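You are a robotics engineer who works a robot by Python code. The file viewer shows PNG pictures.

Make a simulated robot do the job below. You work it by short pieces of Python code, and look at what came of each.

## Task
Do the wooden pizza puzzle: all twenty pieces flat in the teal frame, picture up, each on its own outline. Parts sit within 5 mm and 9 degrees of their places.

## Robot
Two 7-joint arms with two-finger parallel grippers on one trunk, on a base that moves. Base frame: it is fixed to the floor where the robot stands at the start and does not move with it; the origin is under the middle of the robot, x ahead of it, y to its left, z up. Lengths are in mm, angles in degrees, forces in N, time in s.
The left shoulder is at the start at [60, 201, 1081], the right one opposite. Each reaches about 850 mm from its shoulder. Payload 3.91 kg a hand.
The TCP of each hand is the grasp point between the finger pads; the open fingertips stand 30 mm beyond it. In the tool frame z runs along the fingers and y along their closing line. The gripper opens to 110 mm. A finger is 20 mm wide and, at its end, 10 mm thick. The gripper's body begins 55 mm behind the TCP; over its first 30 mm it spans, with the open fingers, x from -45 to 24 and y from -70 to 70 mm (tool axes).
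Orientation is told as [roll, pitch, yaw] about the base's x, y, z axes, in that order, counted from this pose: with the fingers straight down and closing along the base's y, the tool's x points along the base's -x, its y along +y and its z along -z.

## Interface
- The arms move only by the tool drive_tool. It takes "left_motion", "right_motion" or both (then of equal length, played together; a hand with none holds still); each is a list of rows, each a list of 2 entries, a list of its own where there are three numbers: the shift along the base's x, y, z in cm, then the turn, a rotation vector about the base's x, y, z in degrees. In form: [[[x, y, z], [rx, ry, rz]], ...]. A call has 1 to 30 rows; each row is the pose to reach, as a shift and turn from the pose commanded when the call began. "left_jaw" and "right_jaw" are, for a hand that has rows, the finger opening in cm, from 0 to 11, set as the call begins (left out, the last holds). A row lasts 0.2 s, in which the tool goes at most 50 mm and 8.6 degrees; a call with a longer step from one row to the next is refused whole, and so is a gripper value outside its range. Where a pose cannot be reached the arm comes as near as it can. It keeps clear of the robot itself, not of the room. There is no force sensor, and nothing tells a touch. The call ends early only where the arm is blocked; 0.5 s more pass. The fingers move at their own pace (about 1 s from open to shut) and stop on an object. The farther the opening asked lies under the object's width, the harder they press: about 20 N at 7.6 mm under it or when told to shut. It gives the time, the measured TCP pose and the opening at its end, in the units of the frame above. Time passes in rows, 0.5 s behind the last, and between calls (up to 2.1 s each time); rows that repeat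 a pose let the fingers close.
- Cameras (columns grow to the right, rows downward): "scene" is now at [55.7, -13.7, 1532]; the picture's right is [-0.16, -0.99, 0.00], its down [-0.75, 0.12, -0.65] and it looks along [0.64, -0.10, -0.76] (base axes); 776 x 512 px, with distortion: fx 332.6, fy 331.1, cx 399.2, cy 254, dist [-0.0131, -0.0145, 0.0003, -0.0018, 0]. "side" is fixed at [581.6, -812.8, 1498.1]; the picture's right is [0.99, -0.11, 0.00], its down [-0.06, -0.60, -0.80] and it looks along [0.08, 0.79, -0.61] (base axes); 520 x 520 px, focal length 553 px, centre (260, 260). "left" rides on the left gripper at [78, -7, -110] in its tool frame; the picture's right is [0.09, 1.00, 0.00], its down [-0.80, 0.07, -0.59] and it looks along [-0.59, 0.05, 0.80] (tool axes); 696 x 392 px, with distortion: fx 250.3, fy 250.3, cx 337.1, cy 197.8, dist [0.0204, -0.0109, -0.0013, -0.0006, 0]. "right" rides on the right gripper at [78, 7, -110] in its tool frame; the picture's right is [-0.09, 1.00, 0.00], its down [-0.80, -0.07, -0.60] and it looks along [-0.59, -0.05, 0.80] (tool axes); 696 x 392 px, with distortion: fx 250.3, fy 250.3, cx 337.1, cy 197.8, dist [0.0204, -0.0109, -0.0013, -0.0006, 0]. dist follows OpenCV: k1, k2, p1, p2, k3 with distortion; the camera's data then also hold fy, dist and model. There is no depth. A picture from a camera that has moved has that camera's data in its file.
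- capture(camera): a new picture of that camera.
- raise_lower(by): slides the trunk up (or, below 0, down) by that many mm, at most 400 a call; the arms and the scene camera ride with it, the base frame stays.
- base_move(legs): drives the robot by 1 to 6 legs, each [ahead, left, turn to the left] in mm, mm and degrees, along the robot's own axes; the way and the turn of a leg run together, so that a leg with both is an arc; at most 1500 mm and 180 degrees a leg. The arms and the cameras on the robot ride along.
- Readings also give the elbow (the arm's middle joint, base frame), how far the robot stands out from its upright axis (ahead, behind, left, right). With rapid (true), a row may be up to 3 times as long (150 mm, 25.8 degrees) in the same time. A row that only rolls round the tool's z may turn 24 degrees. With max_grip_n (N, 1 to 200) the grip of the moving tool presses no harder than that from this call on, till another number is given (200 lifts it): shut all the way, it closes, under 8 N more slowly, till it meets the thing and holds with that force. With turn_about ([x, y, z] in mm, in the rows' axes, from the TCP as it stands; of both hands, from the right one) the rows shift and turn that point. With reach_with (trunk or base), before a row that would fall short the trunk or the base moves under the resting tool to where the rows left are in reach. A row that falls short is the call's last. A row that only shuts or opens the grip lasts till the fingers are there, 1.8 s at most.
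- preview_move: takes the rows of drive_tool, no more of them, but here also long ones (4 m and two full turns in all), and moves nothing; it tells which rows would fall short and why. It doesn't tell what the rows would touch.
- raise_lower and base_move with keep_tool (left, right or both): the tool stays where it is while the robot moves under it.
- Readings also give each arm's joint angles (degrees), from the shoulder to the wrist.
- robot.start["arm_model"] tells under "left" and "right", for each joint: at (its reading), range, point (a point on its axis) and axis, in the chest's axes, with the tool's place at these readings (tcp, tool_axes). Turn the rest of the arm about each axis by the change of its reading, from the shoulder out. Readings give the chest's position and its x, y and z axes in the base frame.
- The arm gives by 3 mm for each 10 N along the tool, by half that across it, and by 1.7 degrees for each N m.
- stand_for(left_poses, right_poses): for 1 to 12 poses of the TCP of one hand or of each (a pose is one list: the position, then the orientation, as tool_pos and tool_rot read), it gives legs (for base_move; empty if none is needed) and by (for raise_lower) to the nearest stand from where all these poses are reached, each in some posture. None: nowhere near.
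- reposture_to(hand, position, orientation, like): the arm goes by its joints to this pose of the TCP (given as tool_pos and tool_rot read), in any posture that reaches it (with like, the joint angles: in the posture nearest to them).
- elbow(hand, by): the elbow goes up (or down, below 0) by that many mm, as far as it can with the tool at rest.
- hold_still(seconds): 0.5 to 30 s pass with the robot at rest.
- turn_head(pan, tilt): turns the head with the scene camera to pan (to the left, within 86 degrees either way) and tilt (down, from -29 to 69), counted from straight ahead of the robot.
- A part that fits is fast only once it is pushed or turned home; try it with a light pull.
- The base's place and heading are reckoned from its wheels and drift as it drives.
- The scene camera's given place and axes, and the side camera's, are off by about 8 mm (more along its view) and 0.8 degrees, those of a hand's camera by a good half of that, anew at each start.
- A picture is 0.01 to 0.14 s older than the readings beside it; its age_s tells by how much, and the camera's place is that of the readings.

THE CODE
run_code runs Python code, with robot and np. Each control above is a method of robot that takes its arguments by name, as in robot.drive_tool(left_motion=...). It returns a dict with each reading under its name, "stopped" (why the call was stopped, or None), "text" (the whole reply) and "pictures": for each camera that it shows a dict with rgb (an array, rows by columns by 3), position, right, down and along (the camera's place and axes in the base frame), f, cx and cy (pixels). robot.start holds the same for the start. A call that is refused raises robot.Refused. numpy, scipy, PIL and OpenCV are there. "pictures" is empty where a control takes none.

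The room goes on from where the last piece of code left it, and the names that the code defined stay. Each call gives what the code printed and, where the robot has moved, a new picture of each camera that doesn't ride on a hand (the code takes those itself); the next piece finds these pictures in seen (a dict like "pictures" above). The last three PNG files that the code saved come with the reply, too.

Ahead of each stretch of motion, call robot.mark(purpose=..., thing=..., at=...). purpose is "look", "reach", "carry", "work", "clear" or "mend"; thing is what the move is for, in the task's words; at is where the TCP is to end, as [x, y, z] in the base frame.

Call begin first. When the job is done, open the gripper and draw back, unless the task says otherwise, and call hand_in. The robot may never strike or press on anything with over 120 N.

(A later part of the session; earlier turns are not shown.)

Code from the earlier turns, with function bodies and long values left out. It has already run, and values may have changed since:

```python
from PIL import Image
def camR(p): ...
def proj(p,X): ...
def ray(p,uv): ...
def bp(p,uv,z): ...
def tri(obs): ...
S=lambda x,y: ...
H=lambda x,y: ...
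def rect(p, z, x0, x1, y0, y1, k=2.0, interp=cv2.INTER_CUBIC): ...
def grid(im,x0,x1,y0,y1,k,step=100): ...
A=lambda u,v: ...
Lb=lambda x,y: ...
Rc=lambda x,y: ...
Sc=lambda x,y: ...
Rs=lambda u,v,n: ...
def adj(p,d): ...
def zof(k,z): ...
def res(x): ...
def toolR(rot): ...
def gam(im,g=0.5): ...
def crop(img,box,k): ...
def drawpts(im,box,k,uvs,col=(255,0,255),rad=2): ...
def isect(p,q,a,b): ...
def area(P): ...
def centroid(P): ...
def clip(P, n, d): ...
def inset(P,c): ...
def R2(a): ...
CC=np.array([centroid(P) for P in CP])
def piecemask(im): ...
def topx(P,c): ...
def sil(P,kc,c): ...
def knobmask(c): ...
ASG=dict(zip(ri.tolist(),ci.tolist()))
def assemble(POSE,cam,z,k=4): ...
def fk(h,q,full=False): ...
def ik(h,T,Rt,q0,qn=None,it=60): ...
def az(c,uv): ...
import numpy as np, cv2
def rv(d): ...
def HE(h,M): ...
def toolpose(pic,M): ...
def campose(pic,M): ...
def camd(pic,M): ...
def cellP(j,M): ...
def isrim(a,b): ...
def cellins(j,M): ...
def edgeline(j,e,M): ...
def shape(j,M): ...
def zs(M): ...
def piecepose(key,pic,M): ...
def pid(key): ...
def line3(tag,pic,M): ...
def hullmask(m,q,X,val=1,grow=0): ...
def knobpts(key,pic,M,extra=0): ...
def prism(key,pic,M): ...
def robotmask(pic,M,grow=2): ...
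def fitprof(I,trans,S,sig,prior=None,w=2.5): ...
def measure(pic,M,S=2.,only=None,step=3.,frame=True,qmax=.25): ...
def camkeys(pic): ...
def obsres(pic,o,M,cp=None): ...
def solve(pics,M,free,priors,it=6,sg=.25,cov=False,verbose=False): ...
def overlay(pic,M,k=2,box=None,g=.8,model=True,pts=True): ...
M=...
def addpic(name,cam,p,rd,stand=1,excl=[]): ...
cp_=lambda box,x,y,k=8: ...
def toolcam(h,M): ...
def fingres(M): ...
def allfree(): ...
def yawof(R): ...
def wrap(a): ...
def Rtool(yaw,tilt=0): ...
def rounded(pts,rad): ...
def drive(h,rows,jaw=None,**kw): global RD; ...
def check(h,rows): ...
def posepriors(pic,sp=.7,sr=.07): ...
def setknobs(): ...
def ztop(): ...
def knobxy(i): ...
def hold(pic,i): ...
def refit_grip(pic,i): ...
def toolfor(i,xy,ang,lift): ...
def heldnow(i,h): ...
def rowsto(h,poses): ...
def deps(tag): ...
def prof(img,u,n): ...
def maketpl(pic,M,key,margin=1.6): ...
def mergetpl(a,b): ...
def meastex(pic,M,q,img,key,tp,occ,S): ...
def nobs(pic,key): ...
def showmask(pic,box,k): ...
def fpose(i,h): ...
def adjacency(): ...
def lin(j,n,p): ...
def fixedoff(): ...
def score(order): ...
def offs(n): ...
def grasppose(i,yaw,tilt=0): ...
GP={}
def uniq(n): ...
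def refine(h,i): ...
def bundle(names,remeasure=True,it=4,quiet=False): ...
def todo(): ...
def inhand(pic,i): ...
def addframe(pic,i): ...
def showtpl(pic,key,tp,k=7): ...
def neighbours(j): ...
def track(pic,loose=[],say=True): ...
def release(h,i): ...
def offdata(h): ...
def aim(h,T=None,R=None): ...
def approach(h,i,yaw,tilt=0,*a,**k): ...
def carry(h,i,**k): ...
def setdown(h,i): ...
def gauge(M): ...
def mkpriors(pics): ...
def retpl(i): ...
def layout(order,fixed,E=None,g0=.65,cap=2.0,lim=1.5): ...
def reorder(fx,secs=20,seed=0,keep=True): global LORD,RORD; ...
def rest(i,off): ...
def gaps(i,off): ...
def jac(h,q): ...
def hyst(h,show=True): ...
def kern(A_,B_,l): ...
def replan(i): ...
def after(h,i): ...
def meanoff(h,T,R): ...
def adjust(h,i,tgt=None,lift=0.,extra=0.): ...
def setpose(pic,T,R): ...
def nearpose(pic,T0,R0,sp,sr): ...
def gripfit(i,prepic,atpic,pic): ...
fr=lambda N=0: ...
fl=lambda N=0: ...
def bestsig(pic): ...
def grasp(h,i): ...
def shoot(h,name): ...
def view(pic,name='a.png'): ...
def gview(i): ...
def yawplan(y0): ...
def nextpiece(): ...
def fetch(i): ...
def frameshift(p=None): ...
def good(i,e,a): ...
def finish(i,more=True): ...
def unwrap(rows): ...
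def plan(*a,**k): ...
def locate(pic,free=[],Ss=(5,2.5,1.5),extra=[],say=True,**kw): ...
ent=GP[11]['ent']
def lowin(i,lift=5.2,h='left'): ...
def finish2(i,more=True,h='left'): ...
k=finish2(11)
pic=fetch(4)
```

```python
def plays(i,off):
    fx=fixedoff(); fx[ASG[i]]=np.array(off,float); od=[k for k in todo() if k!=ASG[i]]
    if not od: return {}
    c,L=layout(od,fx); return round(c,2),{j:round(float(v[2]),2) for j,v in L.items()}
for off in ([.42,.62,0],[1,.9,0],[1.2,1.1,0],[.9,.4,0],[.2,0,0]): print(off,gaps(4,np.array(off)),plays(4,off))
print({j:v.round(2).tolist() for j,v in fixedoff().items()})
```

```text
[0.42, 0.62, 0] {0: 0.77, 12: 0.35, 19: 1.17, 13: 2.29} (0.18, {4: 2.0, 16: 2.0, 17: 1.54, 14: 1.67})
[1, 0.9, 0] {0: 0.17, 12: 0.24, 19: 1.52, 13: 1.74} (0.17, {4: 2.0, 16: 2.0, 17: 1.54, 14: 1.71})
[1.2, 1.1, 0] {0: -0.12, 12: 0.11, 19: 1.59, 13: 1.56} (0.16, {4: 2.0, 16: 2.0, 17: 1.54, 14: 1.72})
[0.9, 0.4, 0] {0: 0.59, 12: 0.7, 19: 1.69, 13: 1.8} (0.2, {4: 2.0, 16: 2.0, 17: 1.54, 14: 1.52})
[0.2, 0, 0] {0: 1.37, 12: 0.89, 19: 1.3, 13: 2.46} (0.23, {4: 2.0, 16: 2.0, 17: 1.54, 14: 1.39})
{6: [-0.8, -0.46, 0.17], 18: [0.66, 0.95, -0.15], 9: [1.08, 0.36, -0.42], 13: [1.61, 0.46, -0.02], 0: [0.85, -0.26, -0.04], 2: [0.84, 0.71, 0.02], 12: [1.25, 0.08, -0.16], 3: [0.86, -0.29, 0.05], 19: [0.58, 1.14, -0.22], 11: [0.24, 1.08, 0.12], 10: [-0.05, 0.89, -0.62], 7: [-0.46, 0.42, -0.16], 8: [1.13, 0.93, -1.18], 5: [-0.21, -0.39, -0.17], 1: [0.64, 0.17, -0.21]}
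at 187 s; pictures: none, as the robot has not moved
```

```python
GP[4]['fin']=np.array([.6,.65,0.]); k=finish(4); print(k)
```

```text
mean offset [-1.02  0.31  1.11  0.04 -0.05  0.04]
  left 5 rows t=188.1 pos [665.7, -246.5, 872.1] rot [0.3, -0.1, 12.2] w 10.7 read-cmd [-1.4  0.4  2.7] elbow [517.2, -39.5, 1258.2] q [-45.6, 71.5, 1.7, 70.9, -19.0, 54.0, 66.8] chest z 1079.7
  set4: n 1247 mad 0.153 sd [0.02 0.02 0.02] vis-est [-0.15  0.38  0.26] [-0.14  0.17  0.12] vis-cmd [-1.17  0.69  1.38] [-0.11  0.13  0.16]
  in hand change [-0.04  0.   -0.    0.01 -0.    0.19] sd [0.1  0.15 0.1  0.2  0.2  0.58] n 23 kept | off its place [0.34 0.94 0.16] [-0.14  0.17  0.12]
  wanted [0.6  0.65 0.  ] gaps {0: 0.59, 12: -0.01, 19: 0.91, 13: 2.34}
   placed 7 cell 12 moved [-0.13  0.1   0.23] sd [0.09 0.08 0.22] n 82 now [1.12 0.18 0.07]
  now [0.29 0.95 0.19] [-0.13  0.14  0.13] gaps {0: 0.63, 12: 0.09, 19: 0.91, 13: 2.4} rest (0.17, [(17, 1.54)]) planned (0.17, [(17, 1.54)])
  left 1 rows t=188.9 pos [665.8, -246.2, 872.4] rot [0.4, 0.0, 12.2] w 23.6 read-cmd [-1.3  0.7  3. ] elbow [517.2, -39.5, 1258.2] q [-45.6, 71.5, 1.7, 70.8, -19.0, 54.2, 66.8] chest z 1079.7
  rel4: n 1146 mad 0.145 sd [0.03 0.03 0.02] vis-est [0.13 0.29 0.27] [ 0.06  0.07 -0.  ] vis-cmd [-1.12  0.98  1.67] [-0.04  0.16  0.17]
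  released: off [ 0.27  1.12 -0.05] shift [-0.01  0.17 -0.18] sd [0.08 0.08 0.22] n 37
   placed 7 cell 12 moved [-0.21  0.2  -0.18] sd [0.09 0.09 0.22] n 72 now [ 0.91  0.38 -0.12]
  plan [(9, -50, np.float64(125.9), 76), (15, 70, np.float64(-64.0), 6), (12, 10, np.float64(-87.9), -78), (8, -55, np.float64(132.8), 78)]
  left 12 rows t=191.7 pos [782.4, 76.5, 888.5] rot [0.4, -0.1, -50.1] w 23.6 read-cmd [-2.   0.8  1.9] elbow [547.5, 197.5, 1264.8] q [-2.9, 55.2, 11.7, 78.7, -36.4, 56.0, -22.2] chest z 1080.3
  pre9: n 239 mad 0.197 sd [0.19 0.18 0.26] vis-est [-1.   -0.15  0.12] [ 0.18 -0.25  0.02] vis-cmd [-2.18 -0.06  1.28] [ 0.15 -0.19  0.07]
  piece 9 moved in model [ 0.02  0.05 -0.07] n 53 mad 0.12
9
at 192 s; pictures: scene, side, a.png, c.png
```

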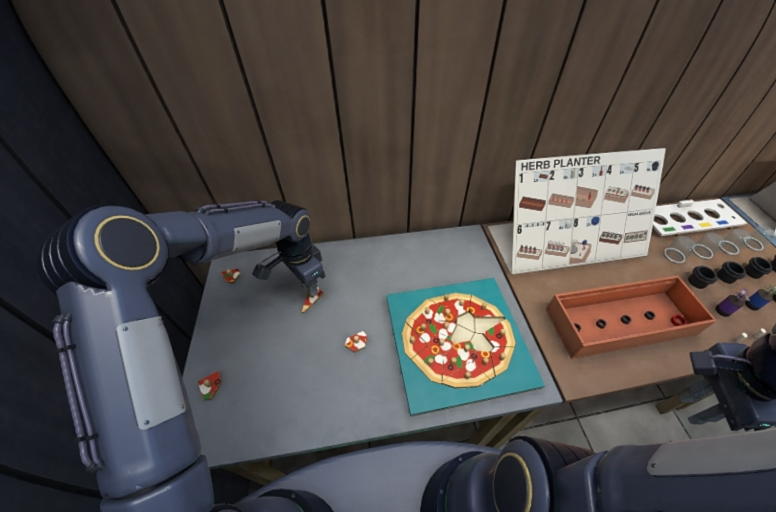

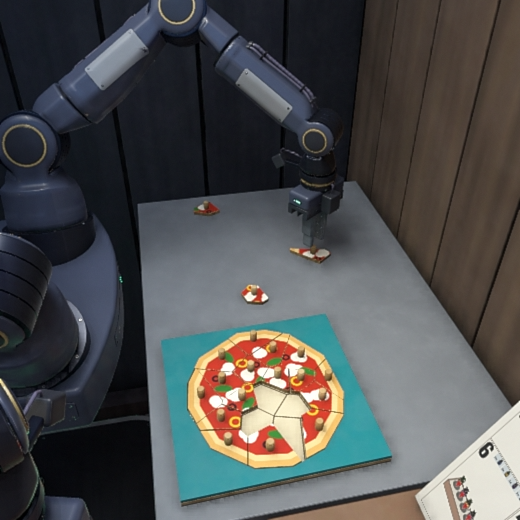

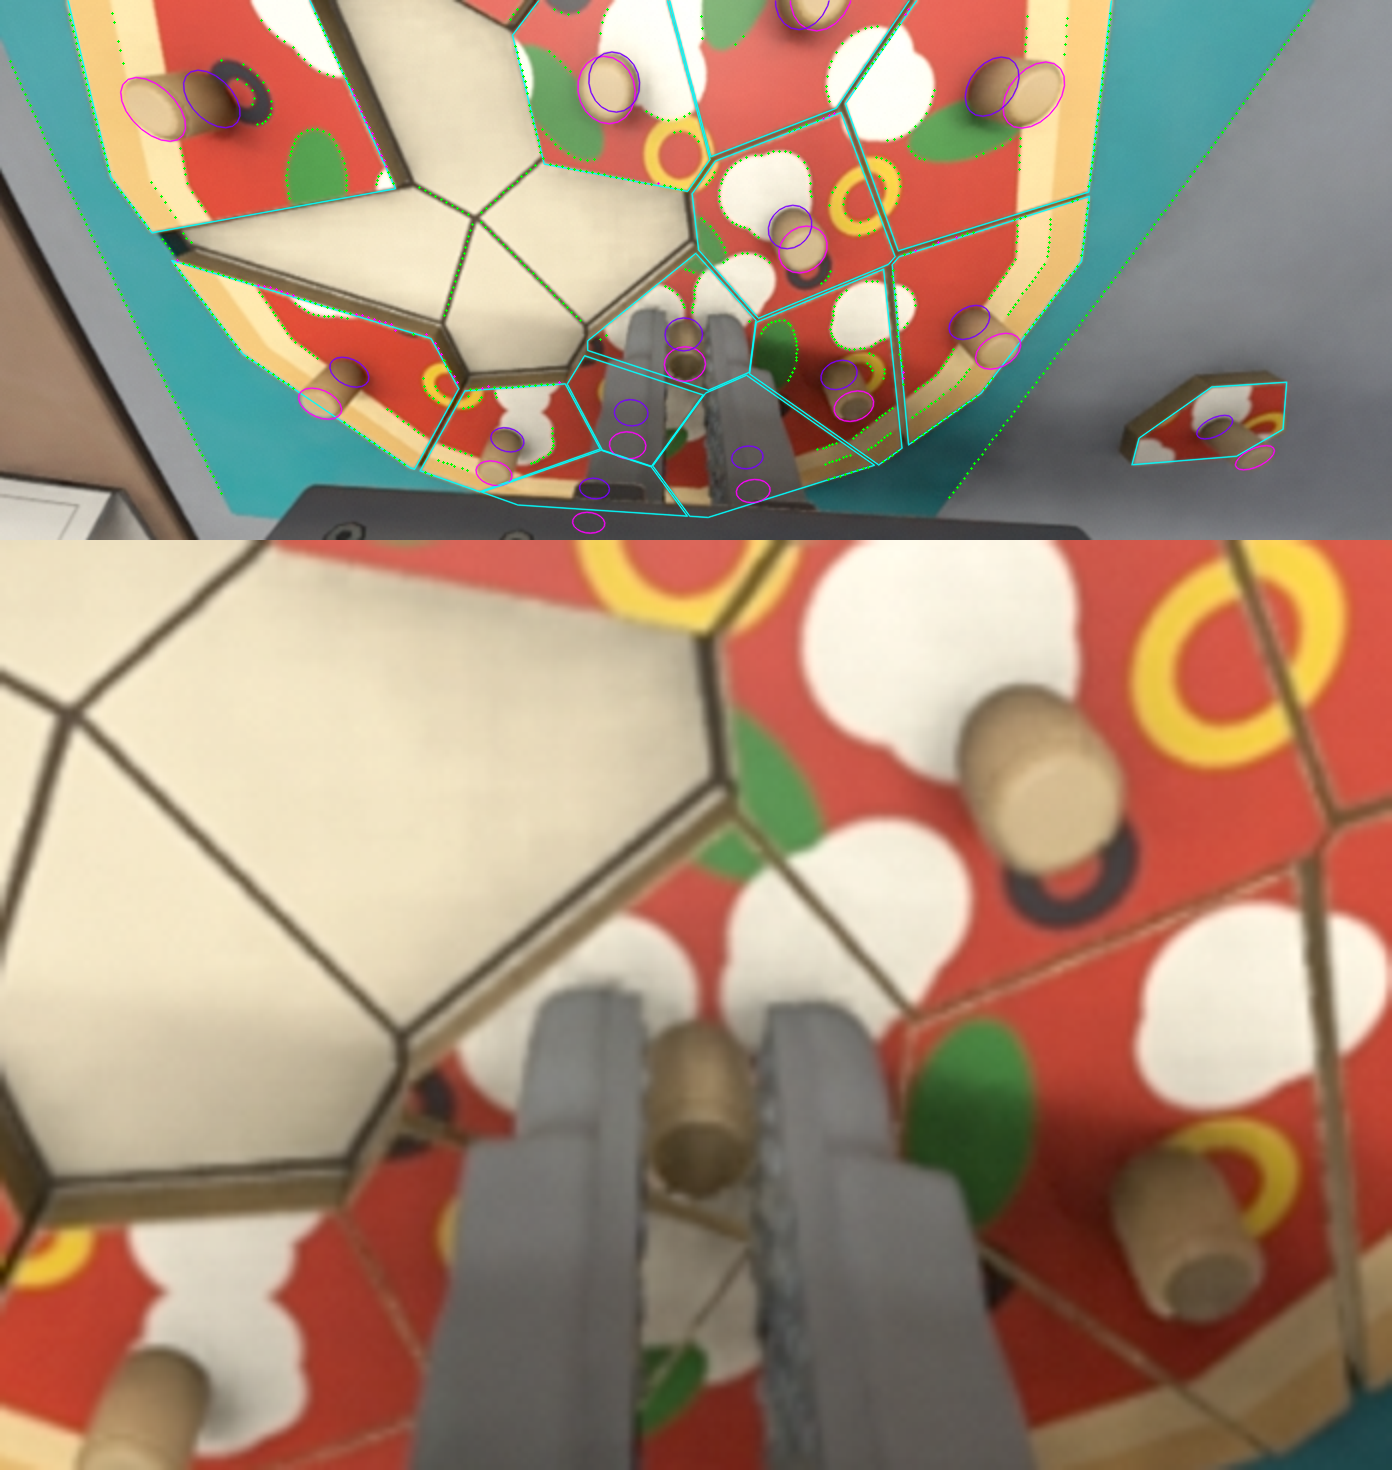

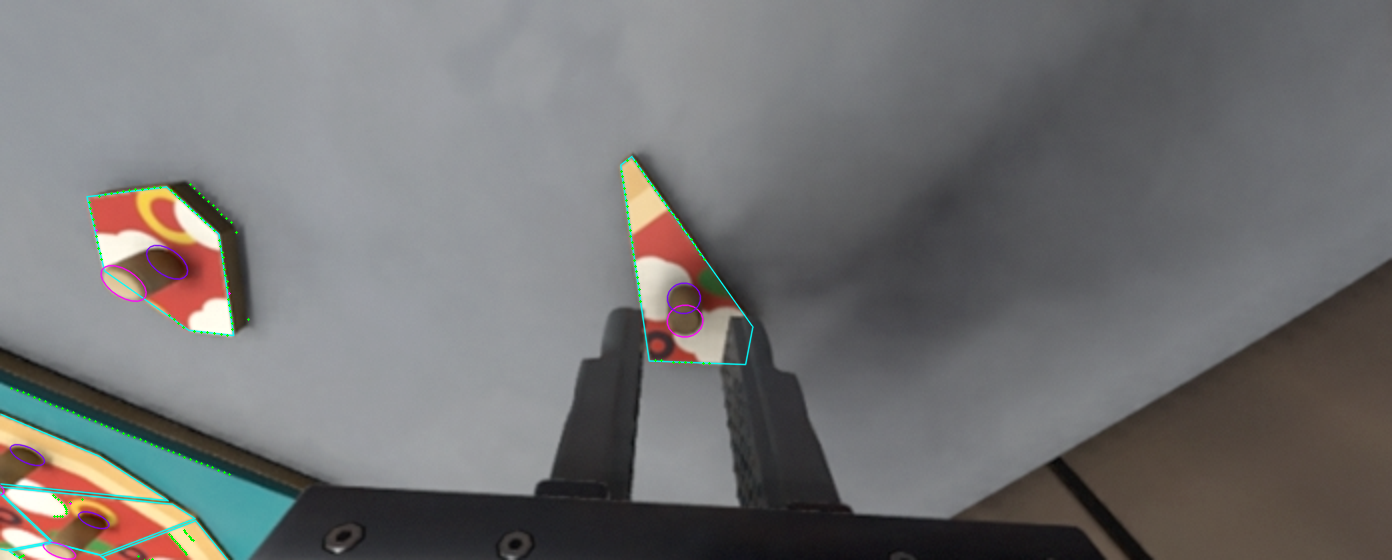

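```python
pic=fetch(9)
```

```text
left 3 rows t=192.6 pos [782.8, 76.5, 861.6] rot [0.3, 0.0, -50.0] w 23.6 read-cmd [-1.7  0.7  2. ] elbow [561.5, 194.0, 1251.6] q [-2.4, 57.9, 10.7, 78.6, -37.3, 53.1, -21.7] chest z 1080.3
  at9: n 177 mad 0.185 sd [0.16 0.18 0.24] vis-est [-0.85  0.78  0.67] [ 0.24 -0.28  0.09] vis-cmd [-2.07  0.87  1.83] [ 0.18 -0.29  0.14]
  knob in tool [-1.14  0.02 23.67] n 50 good 48
  left 1 rows t=193.4 pos [783.2, 76.1, 861.5] rot [0.3, 0.0, -50.0] w 10.9 read-cmd [-1.3  0.3  1.9] elbow [560.5, 192.9, 1253.1] q [-2.5, 58.0, 10.6, 78.4, -37.3, 53.2, -21.7] chest z 1080.4
  table pose change [-0.02 -0.1   0.05] sd [0.11 0.1  0.08] z [819.51   7.78   9.15  14.84] ins [0.59 1.04] he [-0.54 -2.49  6.38 -0.15 -0.1   0.22]
  grip9: n 245 mad 0.121 sd [0.19 0.19 0.23] vis-est [ 0.34 -0.5  -0.22] [0.04 0.04 0.  ] vis-cmd [-1.73  0.37  1.61] [ 0.22 -0.25  0.14]
  held [ 0.76  0.06 33.93  0.04 -0.1   0.08] change [ 0.51  0.12 -0.01  0.04 -0.1   0.08] sd [0.11 0.11 0.23 0.21 0.19 0.2 ] n 120 tpl 60 knob in tool [-0.45  0.13 33.93]
  entry [ 0.11  1.13 -0.  ] final [ 0.29 -0.45 -0.  ] play 2.0
  left 20 rows t=197.8 pos [672.2, -344.1, 881.4] rot [0.2, -0.1, 75.9] w 10.9 read-cmd [-0.5  0.8  0.8] elbow [485.4, -118.7, 1203.7] q [-56.9, 85.5, -9.8, 42.7, -1.7, 68.6, 126.3] chest z 1081.8
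  hov9: n 797 mad 0.186 sd [0.05 0.04 0.05] vis-est [-0.4  -0.44 -0.01] [ 0.12 -0.17  0.09] vis-cmd [-1.41  0.06  1.06] [ 0.15 -0.12  0.1 ]
  in hand change [-0.01  0.04 -0.01 -0.   -0.01 -0.06] sd [0.08 0.12 0.1  0.2  0.19 0.42] n 29 kept | off its place [-0.18  0.76 11.29] [ 0.12 -0.17  0.09]
  grip9: n 245 mad 0.121 sd [0.19 0.19 0.23] vis-est [ 0.34 -0.51 -0.21] [ 0.04  0.04 -0.  ] vis-cmd [-1.73  0.36  1.61] [ 0.22 -0.25  0.14]
  held [ 0.77  0.06 33.93  0.04 -0.1   0.08] change [ 0.51  0.12 -0.01  0.04 -0.1   0.08] sd [0.11 0.11 0.23 0.21 0.19 0.2 ] n 120 tpl 60 knob in tool [-0.44  0.14 33.93]
  hov9: n 797 mad 0.179 sd [0.05 0.04 0.05] vis-est [-0.39 -0.43 -0.02] [ 0.12 -0.17  0.09] vis-cmd [-1.4   0.07  1.05] [ 0.15 -0.12  0.1 ]
  in hand change [-0.01  0.04 -0.01 -0.   -0.01 -0.06] sd [0.08 0.12 0.1  0.2  0.19 0.42] n 29 kept | off its place [-0.18  0.77 11.28] [ 0.12 -0.18  0.09]
  entry [ 0.07  1.14 -0.  ] final [ 0.33 -0.4  -0.  ] play 2.0
at 198 s; pictures: scene, side, a.png, b.png
```

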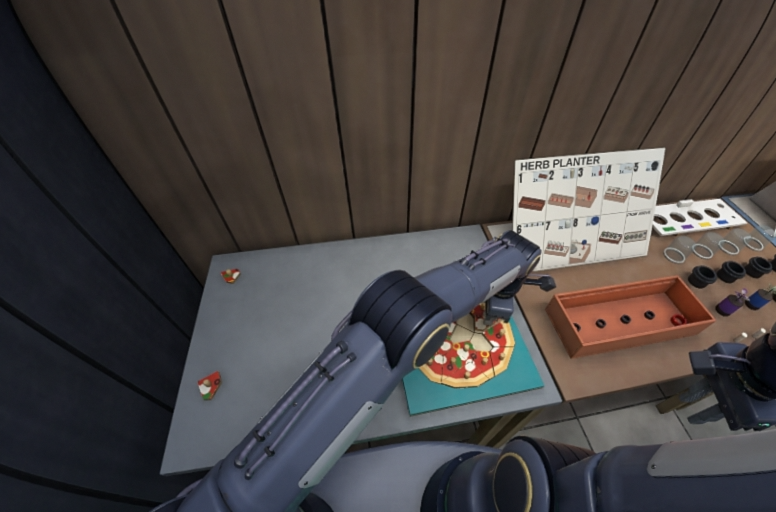

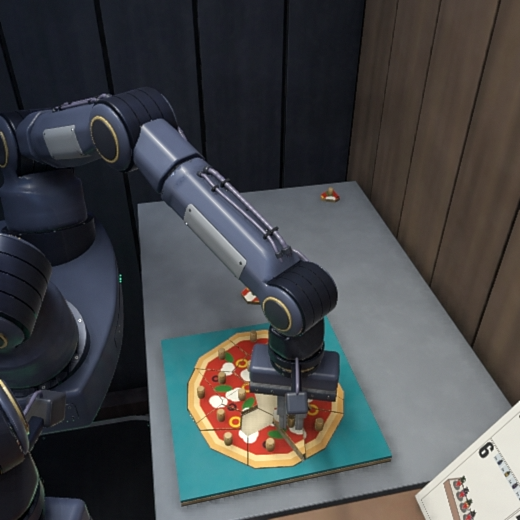

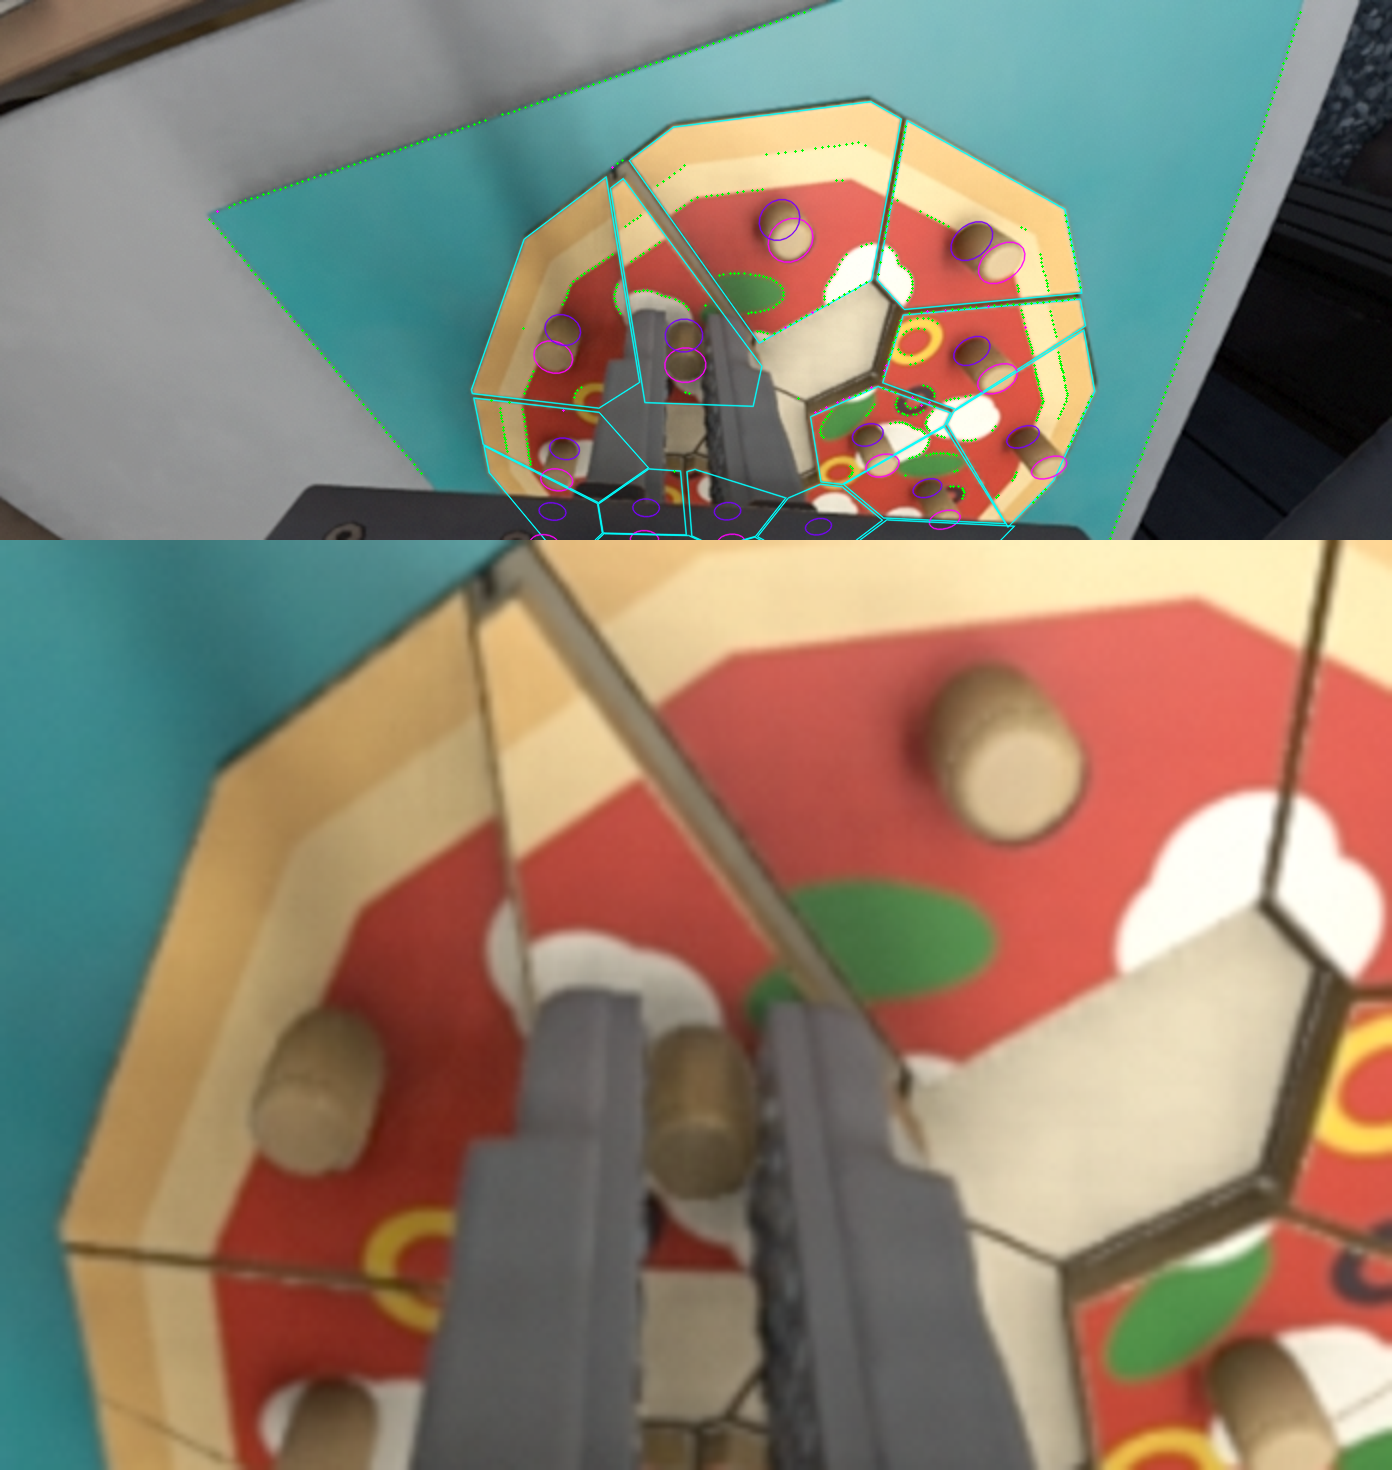

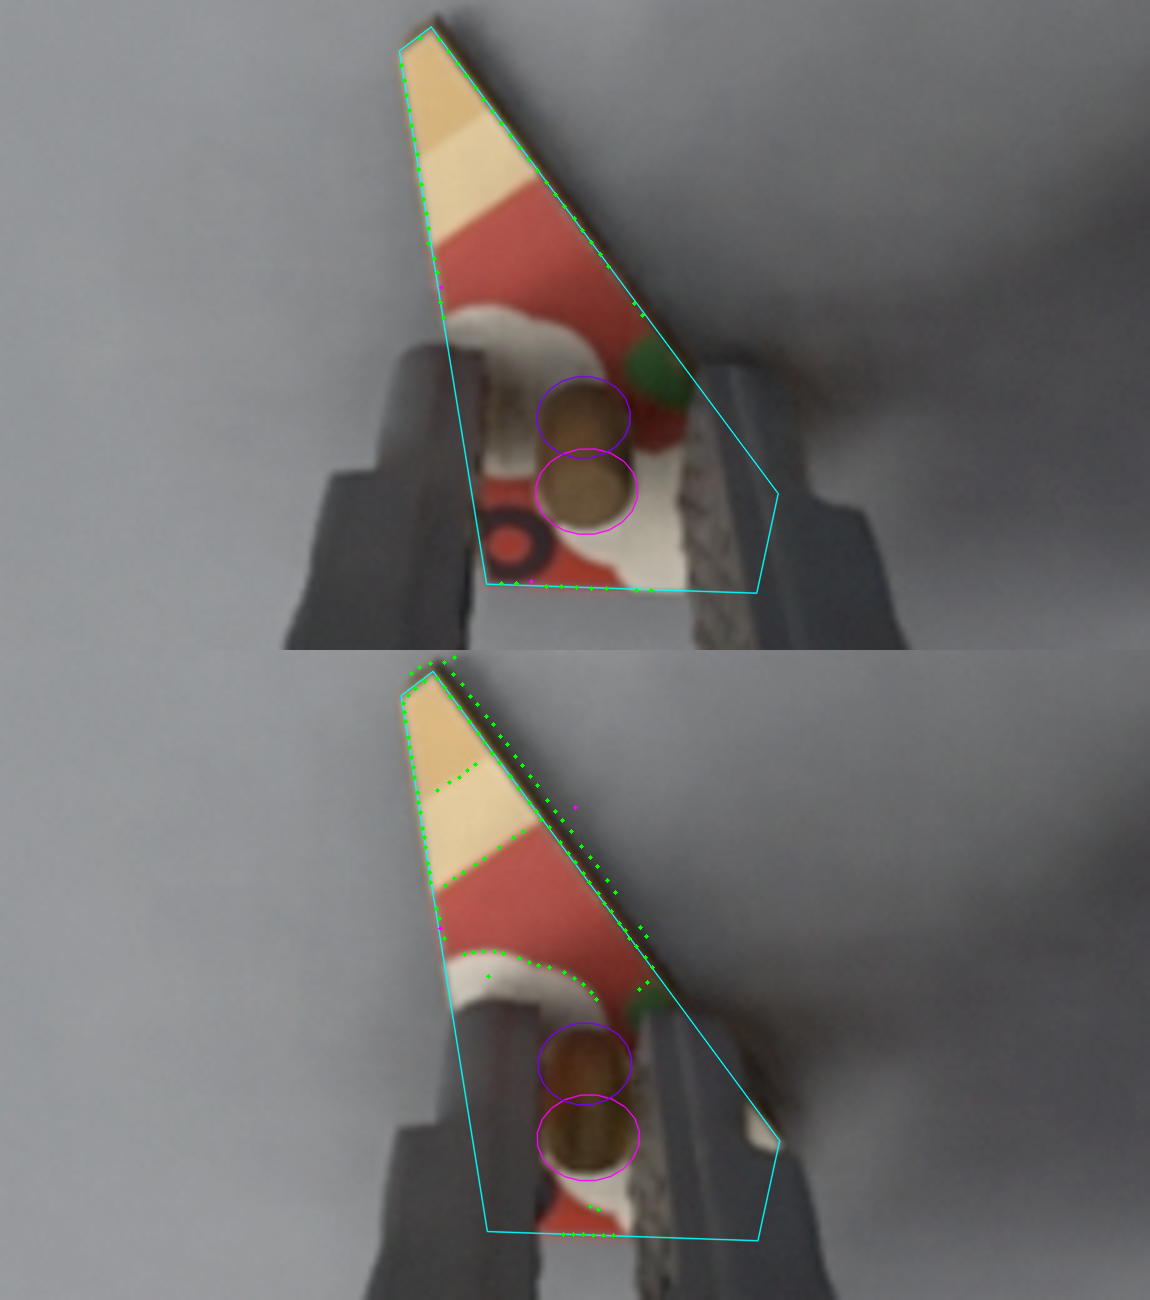

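```python
for off in ([.33,-.4,0],[.8,-.3,0],[1,0,0],[0,0,0],[.3,.3,0],[1,-.2,-.5],[1,-.2,.5]): print(off,gaps(9,np.array(off)),plays(9,off))
```

```text
[0.33, -0.4, 0] {3: 1.63, 5: 1.55, -1: 0.52} (0.14, {16: 2.0, 17: 1.52, 14: 1.69})
[0.8, -0.3, 0] {3: 1.17, 5: 2.01, -1: 0.41} (0.15, {16: 2.0, 17: 1.52, 14: 1.59})
[1, 0, 0] {3: 0.99, 5: 2.33, -1: 0.6} (0.18, {16: 2.0, 17: 1.52, 14: 1.43})
[0, 0, 0] {3: 1.99, 5: 1.43, -1: 1.02} (0.2, {16: 2.0, 17: 1.32, 14: 1.52})
[0.3, 0.3, 0] {3: 1.71, 5: 1.83, -1: 1.17} (0.21, {16: 2.0, 17: 1.42, 14: 1.35})
[1, -0.2, -0.5] {3: 0.75, 5: 1.96, -1: 0.49} (0.18, {16: 2.0, 17: 1.52, 14: 1.48})
[1, -0.2, 0.5] {3: 0.61, 5: 2.01, -1: 0.32} (0.17, {16: 2.0, 17: 1.52, 14: 1.47})
at 198 s; pictures: none, as the robot has not moved
```

```python
GP[9]['fin']=np.array([.6,-.55,0.]); k=finish(9); print(k)
```

```text
mean offset [-1.03  0.49  1.07  0.04 -0.06  0.01]
  left 5 rows t=199.1 pos [671.1, -346.9, 869.8] rot [0.3, -0.1, 75.9] w 10.9 read-cmd [-2.1 -0.3  0.6] elbow [487.2, -121.1, 1193.3] q [-56.7, 86.9, -9.8, 42.1, -1.7, 67.9, 126.4] chest z 1081.8
  set9: n 784 mad 0.141 sd [0.05 0.03 0.04] vis-est [-0.86 -0.25  0.08] [ 0.16 -0.16  0.05] vis-cmd [-1.88  0.24  1.15] [ 0.2  -0.22  0.06]
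  in hand change [-0.02  0.04 -0.01 -0.   -0.01 -0.06] sd [0.08 0.12 0.1  0.2  0.19 0.42] n 29 kept | off its place [-0.16 -0.7  -0.02] [ 0.16 -0.16  0.05]
  wanted [ 0.6  -0.55  0.  ] gaps {3: 2.09, 5: 0.95, -1: 0.44}
  now [-0.12 -0.71 -0.04] [ 0.17 -0.14  0.06] gaps {3: 2.08, 5: 0.95, -1: 0.41} rest (0.18, [(17, 1.31)]) planned (0.13, [(17, 1.53)])
  left 1 rows t=199.9 pos [671.8, -347.7, 870.3] rot [0.3, -0.1, 75.9] w 24.1 read-cmd [-1.4 -1.1  1.1] elbow [487.5, -123.4, 1197.3] q [-56.7, 87.1, -9.8, 41.6, -1.7, 68.2, 126.4] chest z 1081.8
  rel9: n 779 mad 0.133 sd [0.05 0.04 0.04] vis-est [ 0.15 -0.84  0.12] [0.04 0.04 0.01] vis-cmd [-1.68 -0.62  1.25] [ 0.25 -0.16  0.08]
  released: off [ 0.08 -1.2   0.05] shift [ 0.19 -0.49 -0.01] sd [0.09 0.06 0.19] n 61
   placed 10 cell 3 moved [-0.14 -0.09 -0.08] sd [0.2  0.18 0.21] n 23 now [ 0.78 -0.3   0.02]
  plan [(15, 70, np.float64(-64.0), 6), (12, 10, np.float64(-87.9), -78), (8, -55, np.float64(132.8), 78)]
  left 18 rows t=204.0 pos [570.3, 271.9, 888.6] rot [0.1, 0.1, 69.9] w 24.1 read-cmd [-3.   0.9  2. ] elbow [419.0, 239.7, 1365.2] q [2.1, 26.0, -22.1, 119.3, -18.4, 30.3, 58.6] chest z 1079.9
  pre15: n 123 mad 0.289 sd [0.31 0.31 0.37] vis-est [-2.4   0.22  0.85] [-0.05  0.14 -0.02] vis-cmd [-3.13  0.3   2.07] [-0.13  0.1  -0.02]
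  piece 15 moved in model [ 0.02 -0.   -0.09] n 68 mad 0.32
15
at 204 s; pictures: scene, side, a.png, c.png
```

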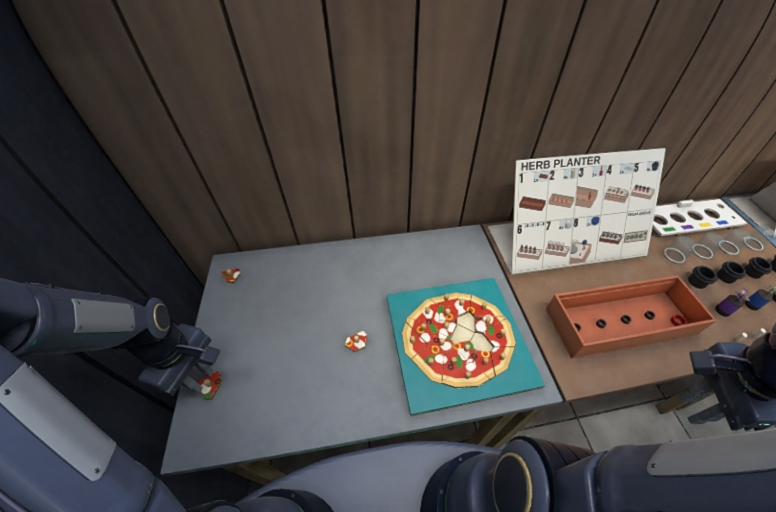

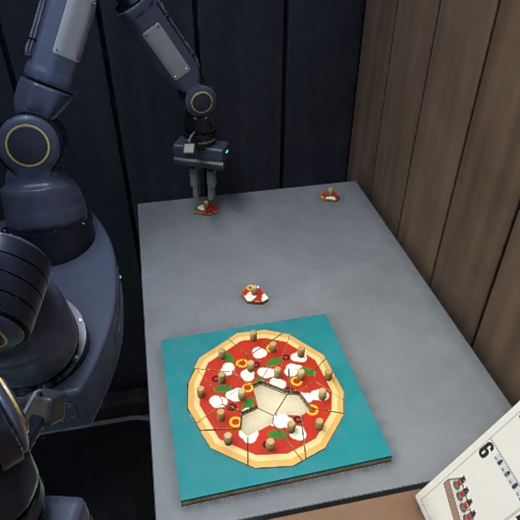

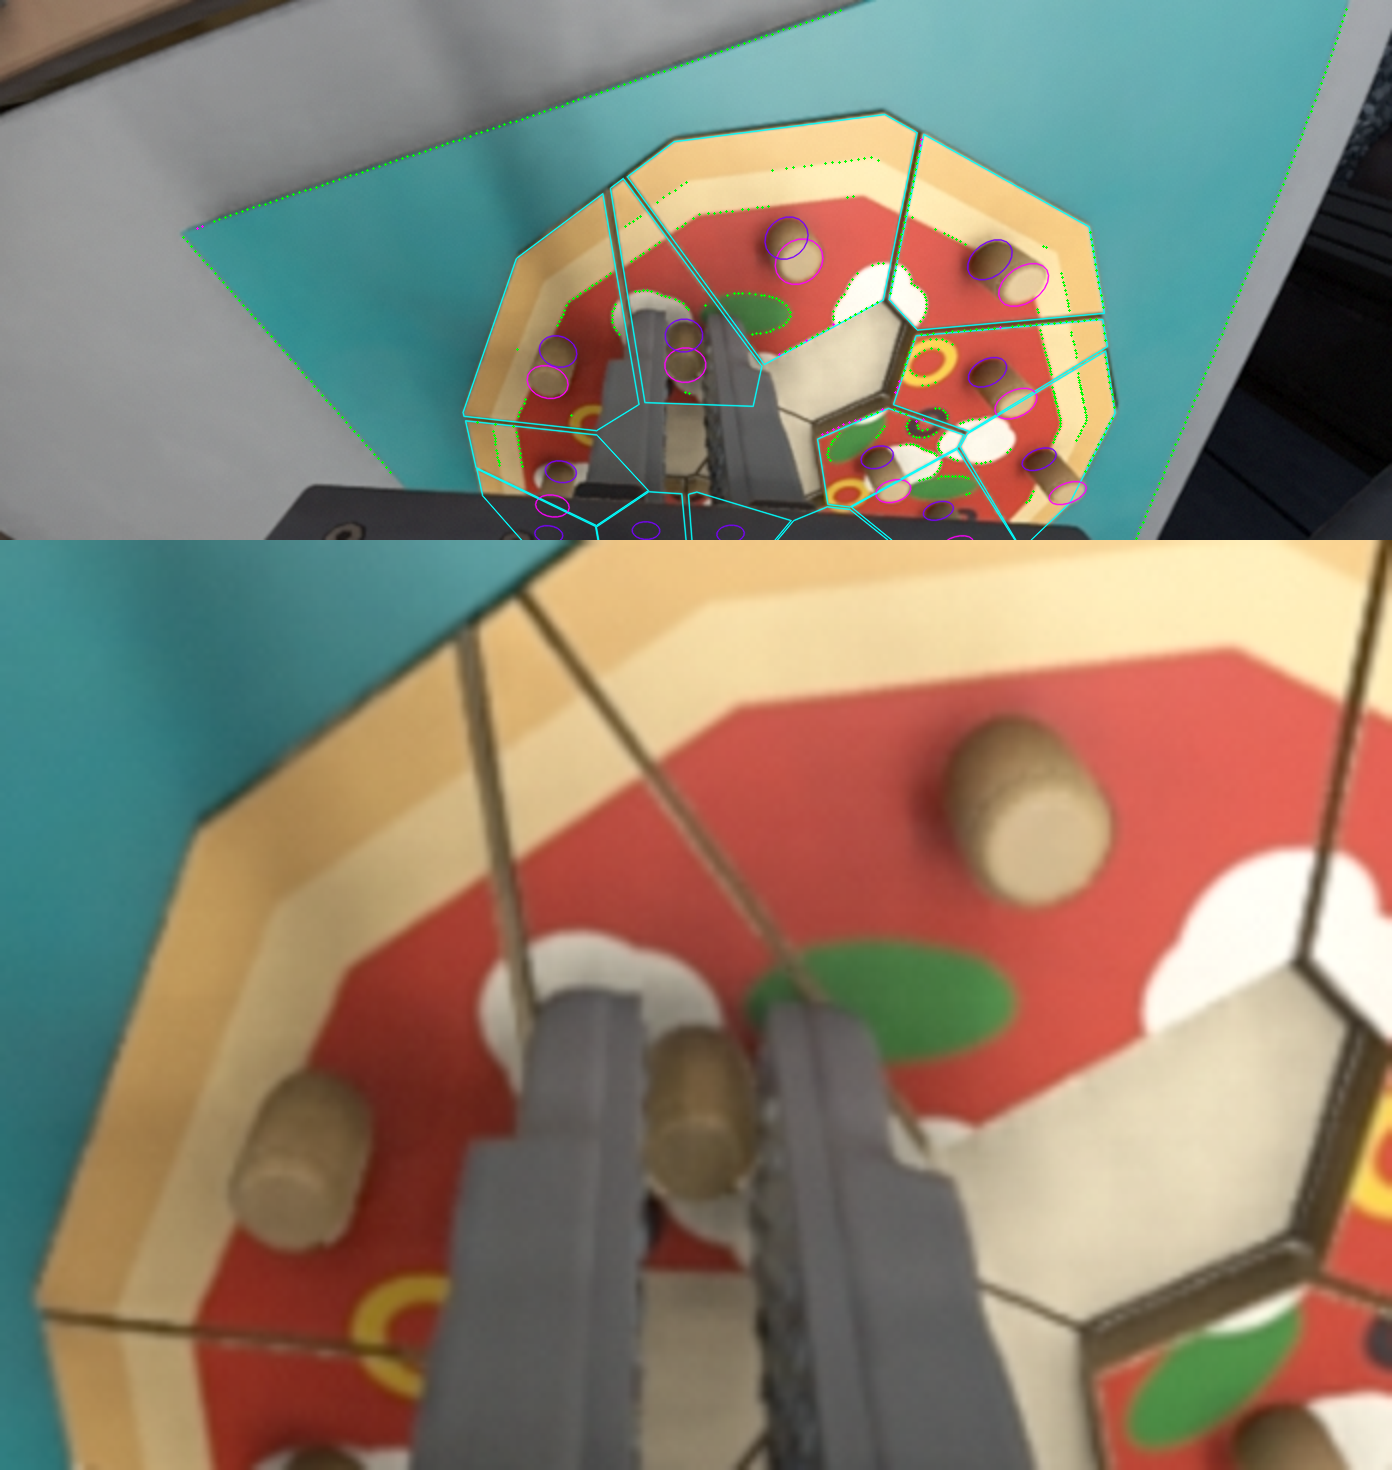

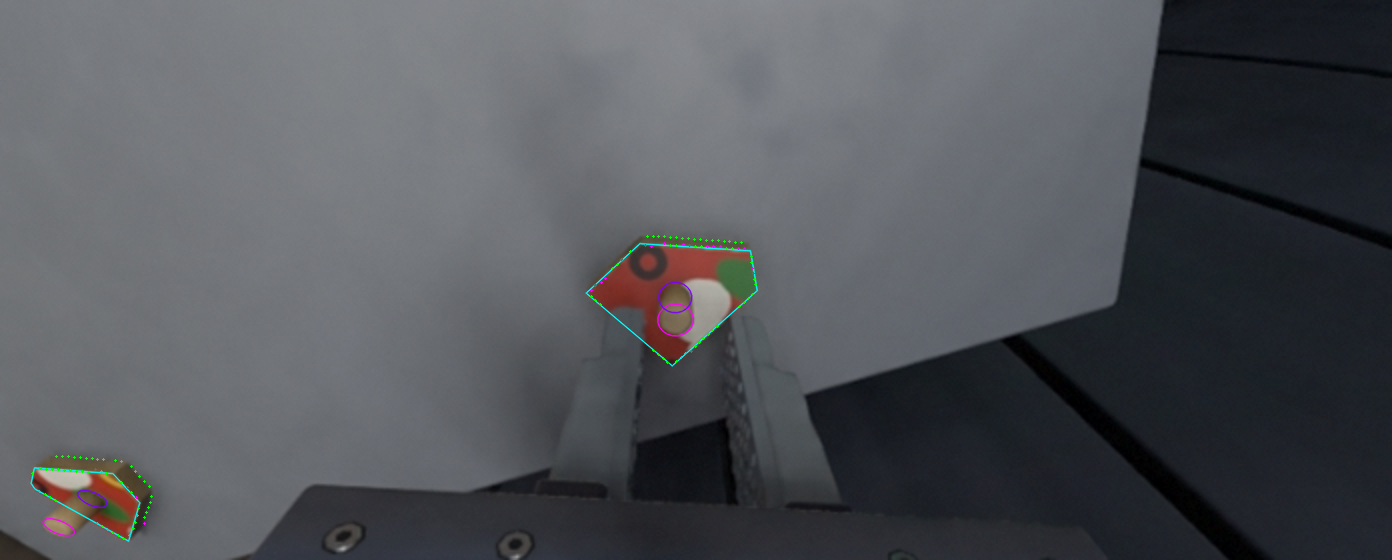

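```python
pic=fetch(15)
```

```text
left 3 rows t=205.7 pos [572.0, 270.3, 861.1] rot [0.1, 0.0, 69.9] w 24.1 read-cmd [-1.5 -0.7  1.6] elbow [442.6, 242.8, 1345.7] q [4.0, 31.0, -21.8, 119.0, -17.9, 25.4, 58.3] chest z 1079.9
  at15: n 116 mad 0.338 sd [0.19 0.21 0.33] vis-est [-1.04 -0.02 -0.14] [ 0.04  0.18 -0.03] vis-cmd [-1.99  0.08  1.16] [-0.04  0.14 -0.03]
  knob in tool [-0.39 -1.04 22.85] n 70 good 48
  left 1 rows t=206.5 pos [571.9, 270.1, 861.6] rot [0.1, 0.0, 70.0] w 11.0 read-cmd [-1.6 -0.9  2.1] elbow [442.6, 242.8, 1345.7] q [3.9, 30.9, -21.9, 119.0, -18.0, 25.4, 58.4] chest z 1079.9
  table pose change [-0.01 -0.02  0.01] sd [0.15 0.13 0.13] z [819.51   7.78   9.15  14.84] ins [0.58 1.04] he [-0.55 -2.5   6.39 -0.15 -0.1   0.22]
  grip15: n 192 mad 0.148 sd [0.35 0.24 0.28] vis-est [ 0.06 -0.21  0.29] [ 0.02 -0.04  0.03] vis-cmd [-1.94 -0.14  1.45] [-0.02  0.1   0.  ]
  held [ 0.09 -0.58 33.66 -0.02  0.01 -0.03] change [-0.11  0.86  0.3  -0.02  0.01 -0.03] sd [0.13 0.08 0.29 0.2  0.21 0.23] n 146 tpl 55 knob in tool [-0.53 -0.22 33.66]
  entry [ 1.76 -0.96 -0.  ] final [-0.17  1.2  -0.  ] play 2.0
  left 18 rows t=211.0 pos [648.8, -281.4, 880.6] rot [0.3, 0.1, 5.8] w 11.0 read-cmd [-0.5  0.3  0.4] elbow [514.4, -51.1, 1251.4] q [-47.6, 73.7, 6.2, 66.5, -22.4, 58.0, 65.7] chest z 1080.9
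  hov15: n 1334 mad 0.155 sd [0.03 0.02 0.02] vis-est [-0.19 -1.21 -1.08] [ 0.19  0.01 -0.08] vis-cmd [-1.29 -0.85  0.09] [ 0.15 -0.05 -0.03]
  in hand change [-0.01  0.01  0.   -0.01  0.02  0.09] sd [0.11 0.1  0.1  0.2  0.19 0.33] n 28 kept | off its place [ 1.56 -2.06 10.22] [ 0.19  0.01 -0.08]
  grip15: n 192 mad 0.144 sd [0.35 0.24 0.28] vis-est [ 0.05 -0.22  0.3 ] [ 0.02 -0.04  0.03] vis-cmd [-1.95 -0.14  1.46] [-0.02  0.1   0.  ]
  held [ 0.09 -0.59 33.67 -0.02  0.01 -0.03] change [-0.11  0.86  0.3  -0.02  0.01 -0.03] sd [0.13 0.08 0.29 0.2  0.21 0.23] n 146 tpl 55 knob in tool [-0.53 -0.23 33.67]
  hov15: n 1334 mad 0.156 sd [0.03 0.02 0.02] vis-est [-0.19 -1.2  -1.07] [ 0.18  0.02 -0.08] vis-cmd [-1.29 -0.84  0.11] [ 0.15 -0.05 -0.03]
  in hand change [-0.01  0.01  0.   -0.01  0.02  0.08] sd [0.11 0.1  0.1  0.2  0.19 0.33] n 28 kept | off its place [ 1.56 -2.06 10.22] [ 0.18  0.02 -0.08]
  entry [ 1.81 -1.01 -0.  ] final [-0.13  1.25 -0.  ] play 2.0
at 211 s; pictures: scene, side, a.png, b.png
```

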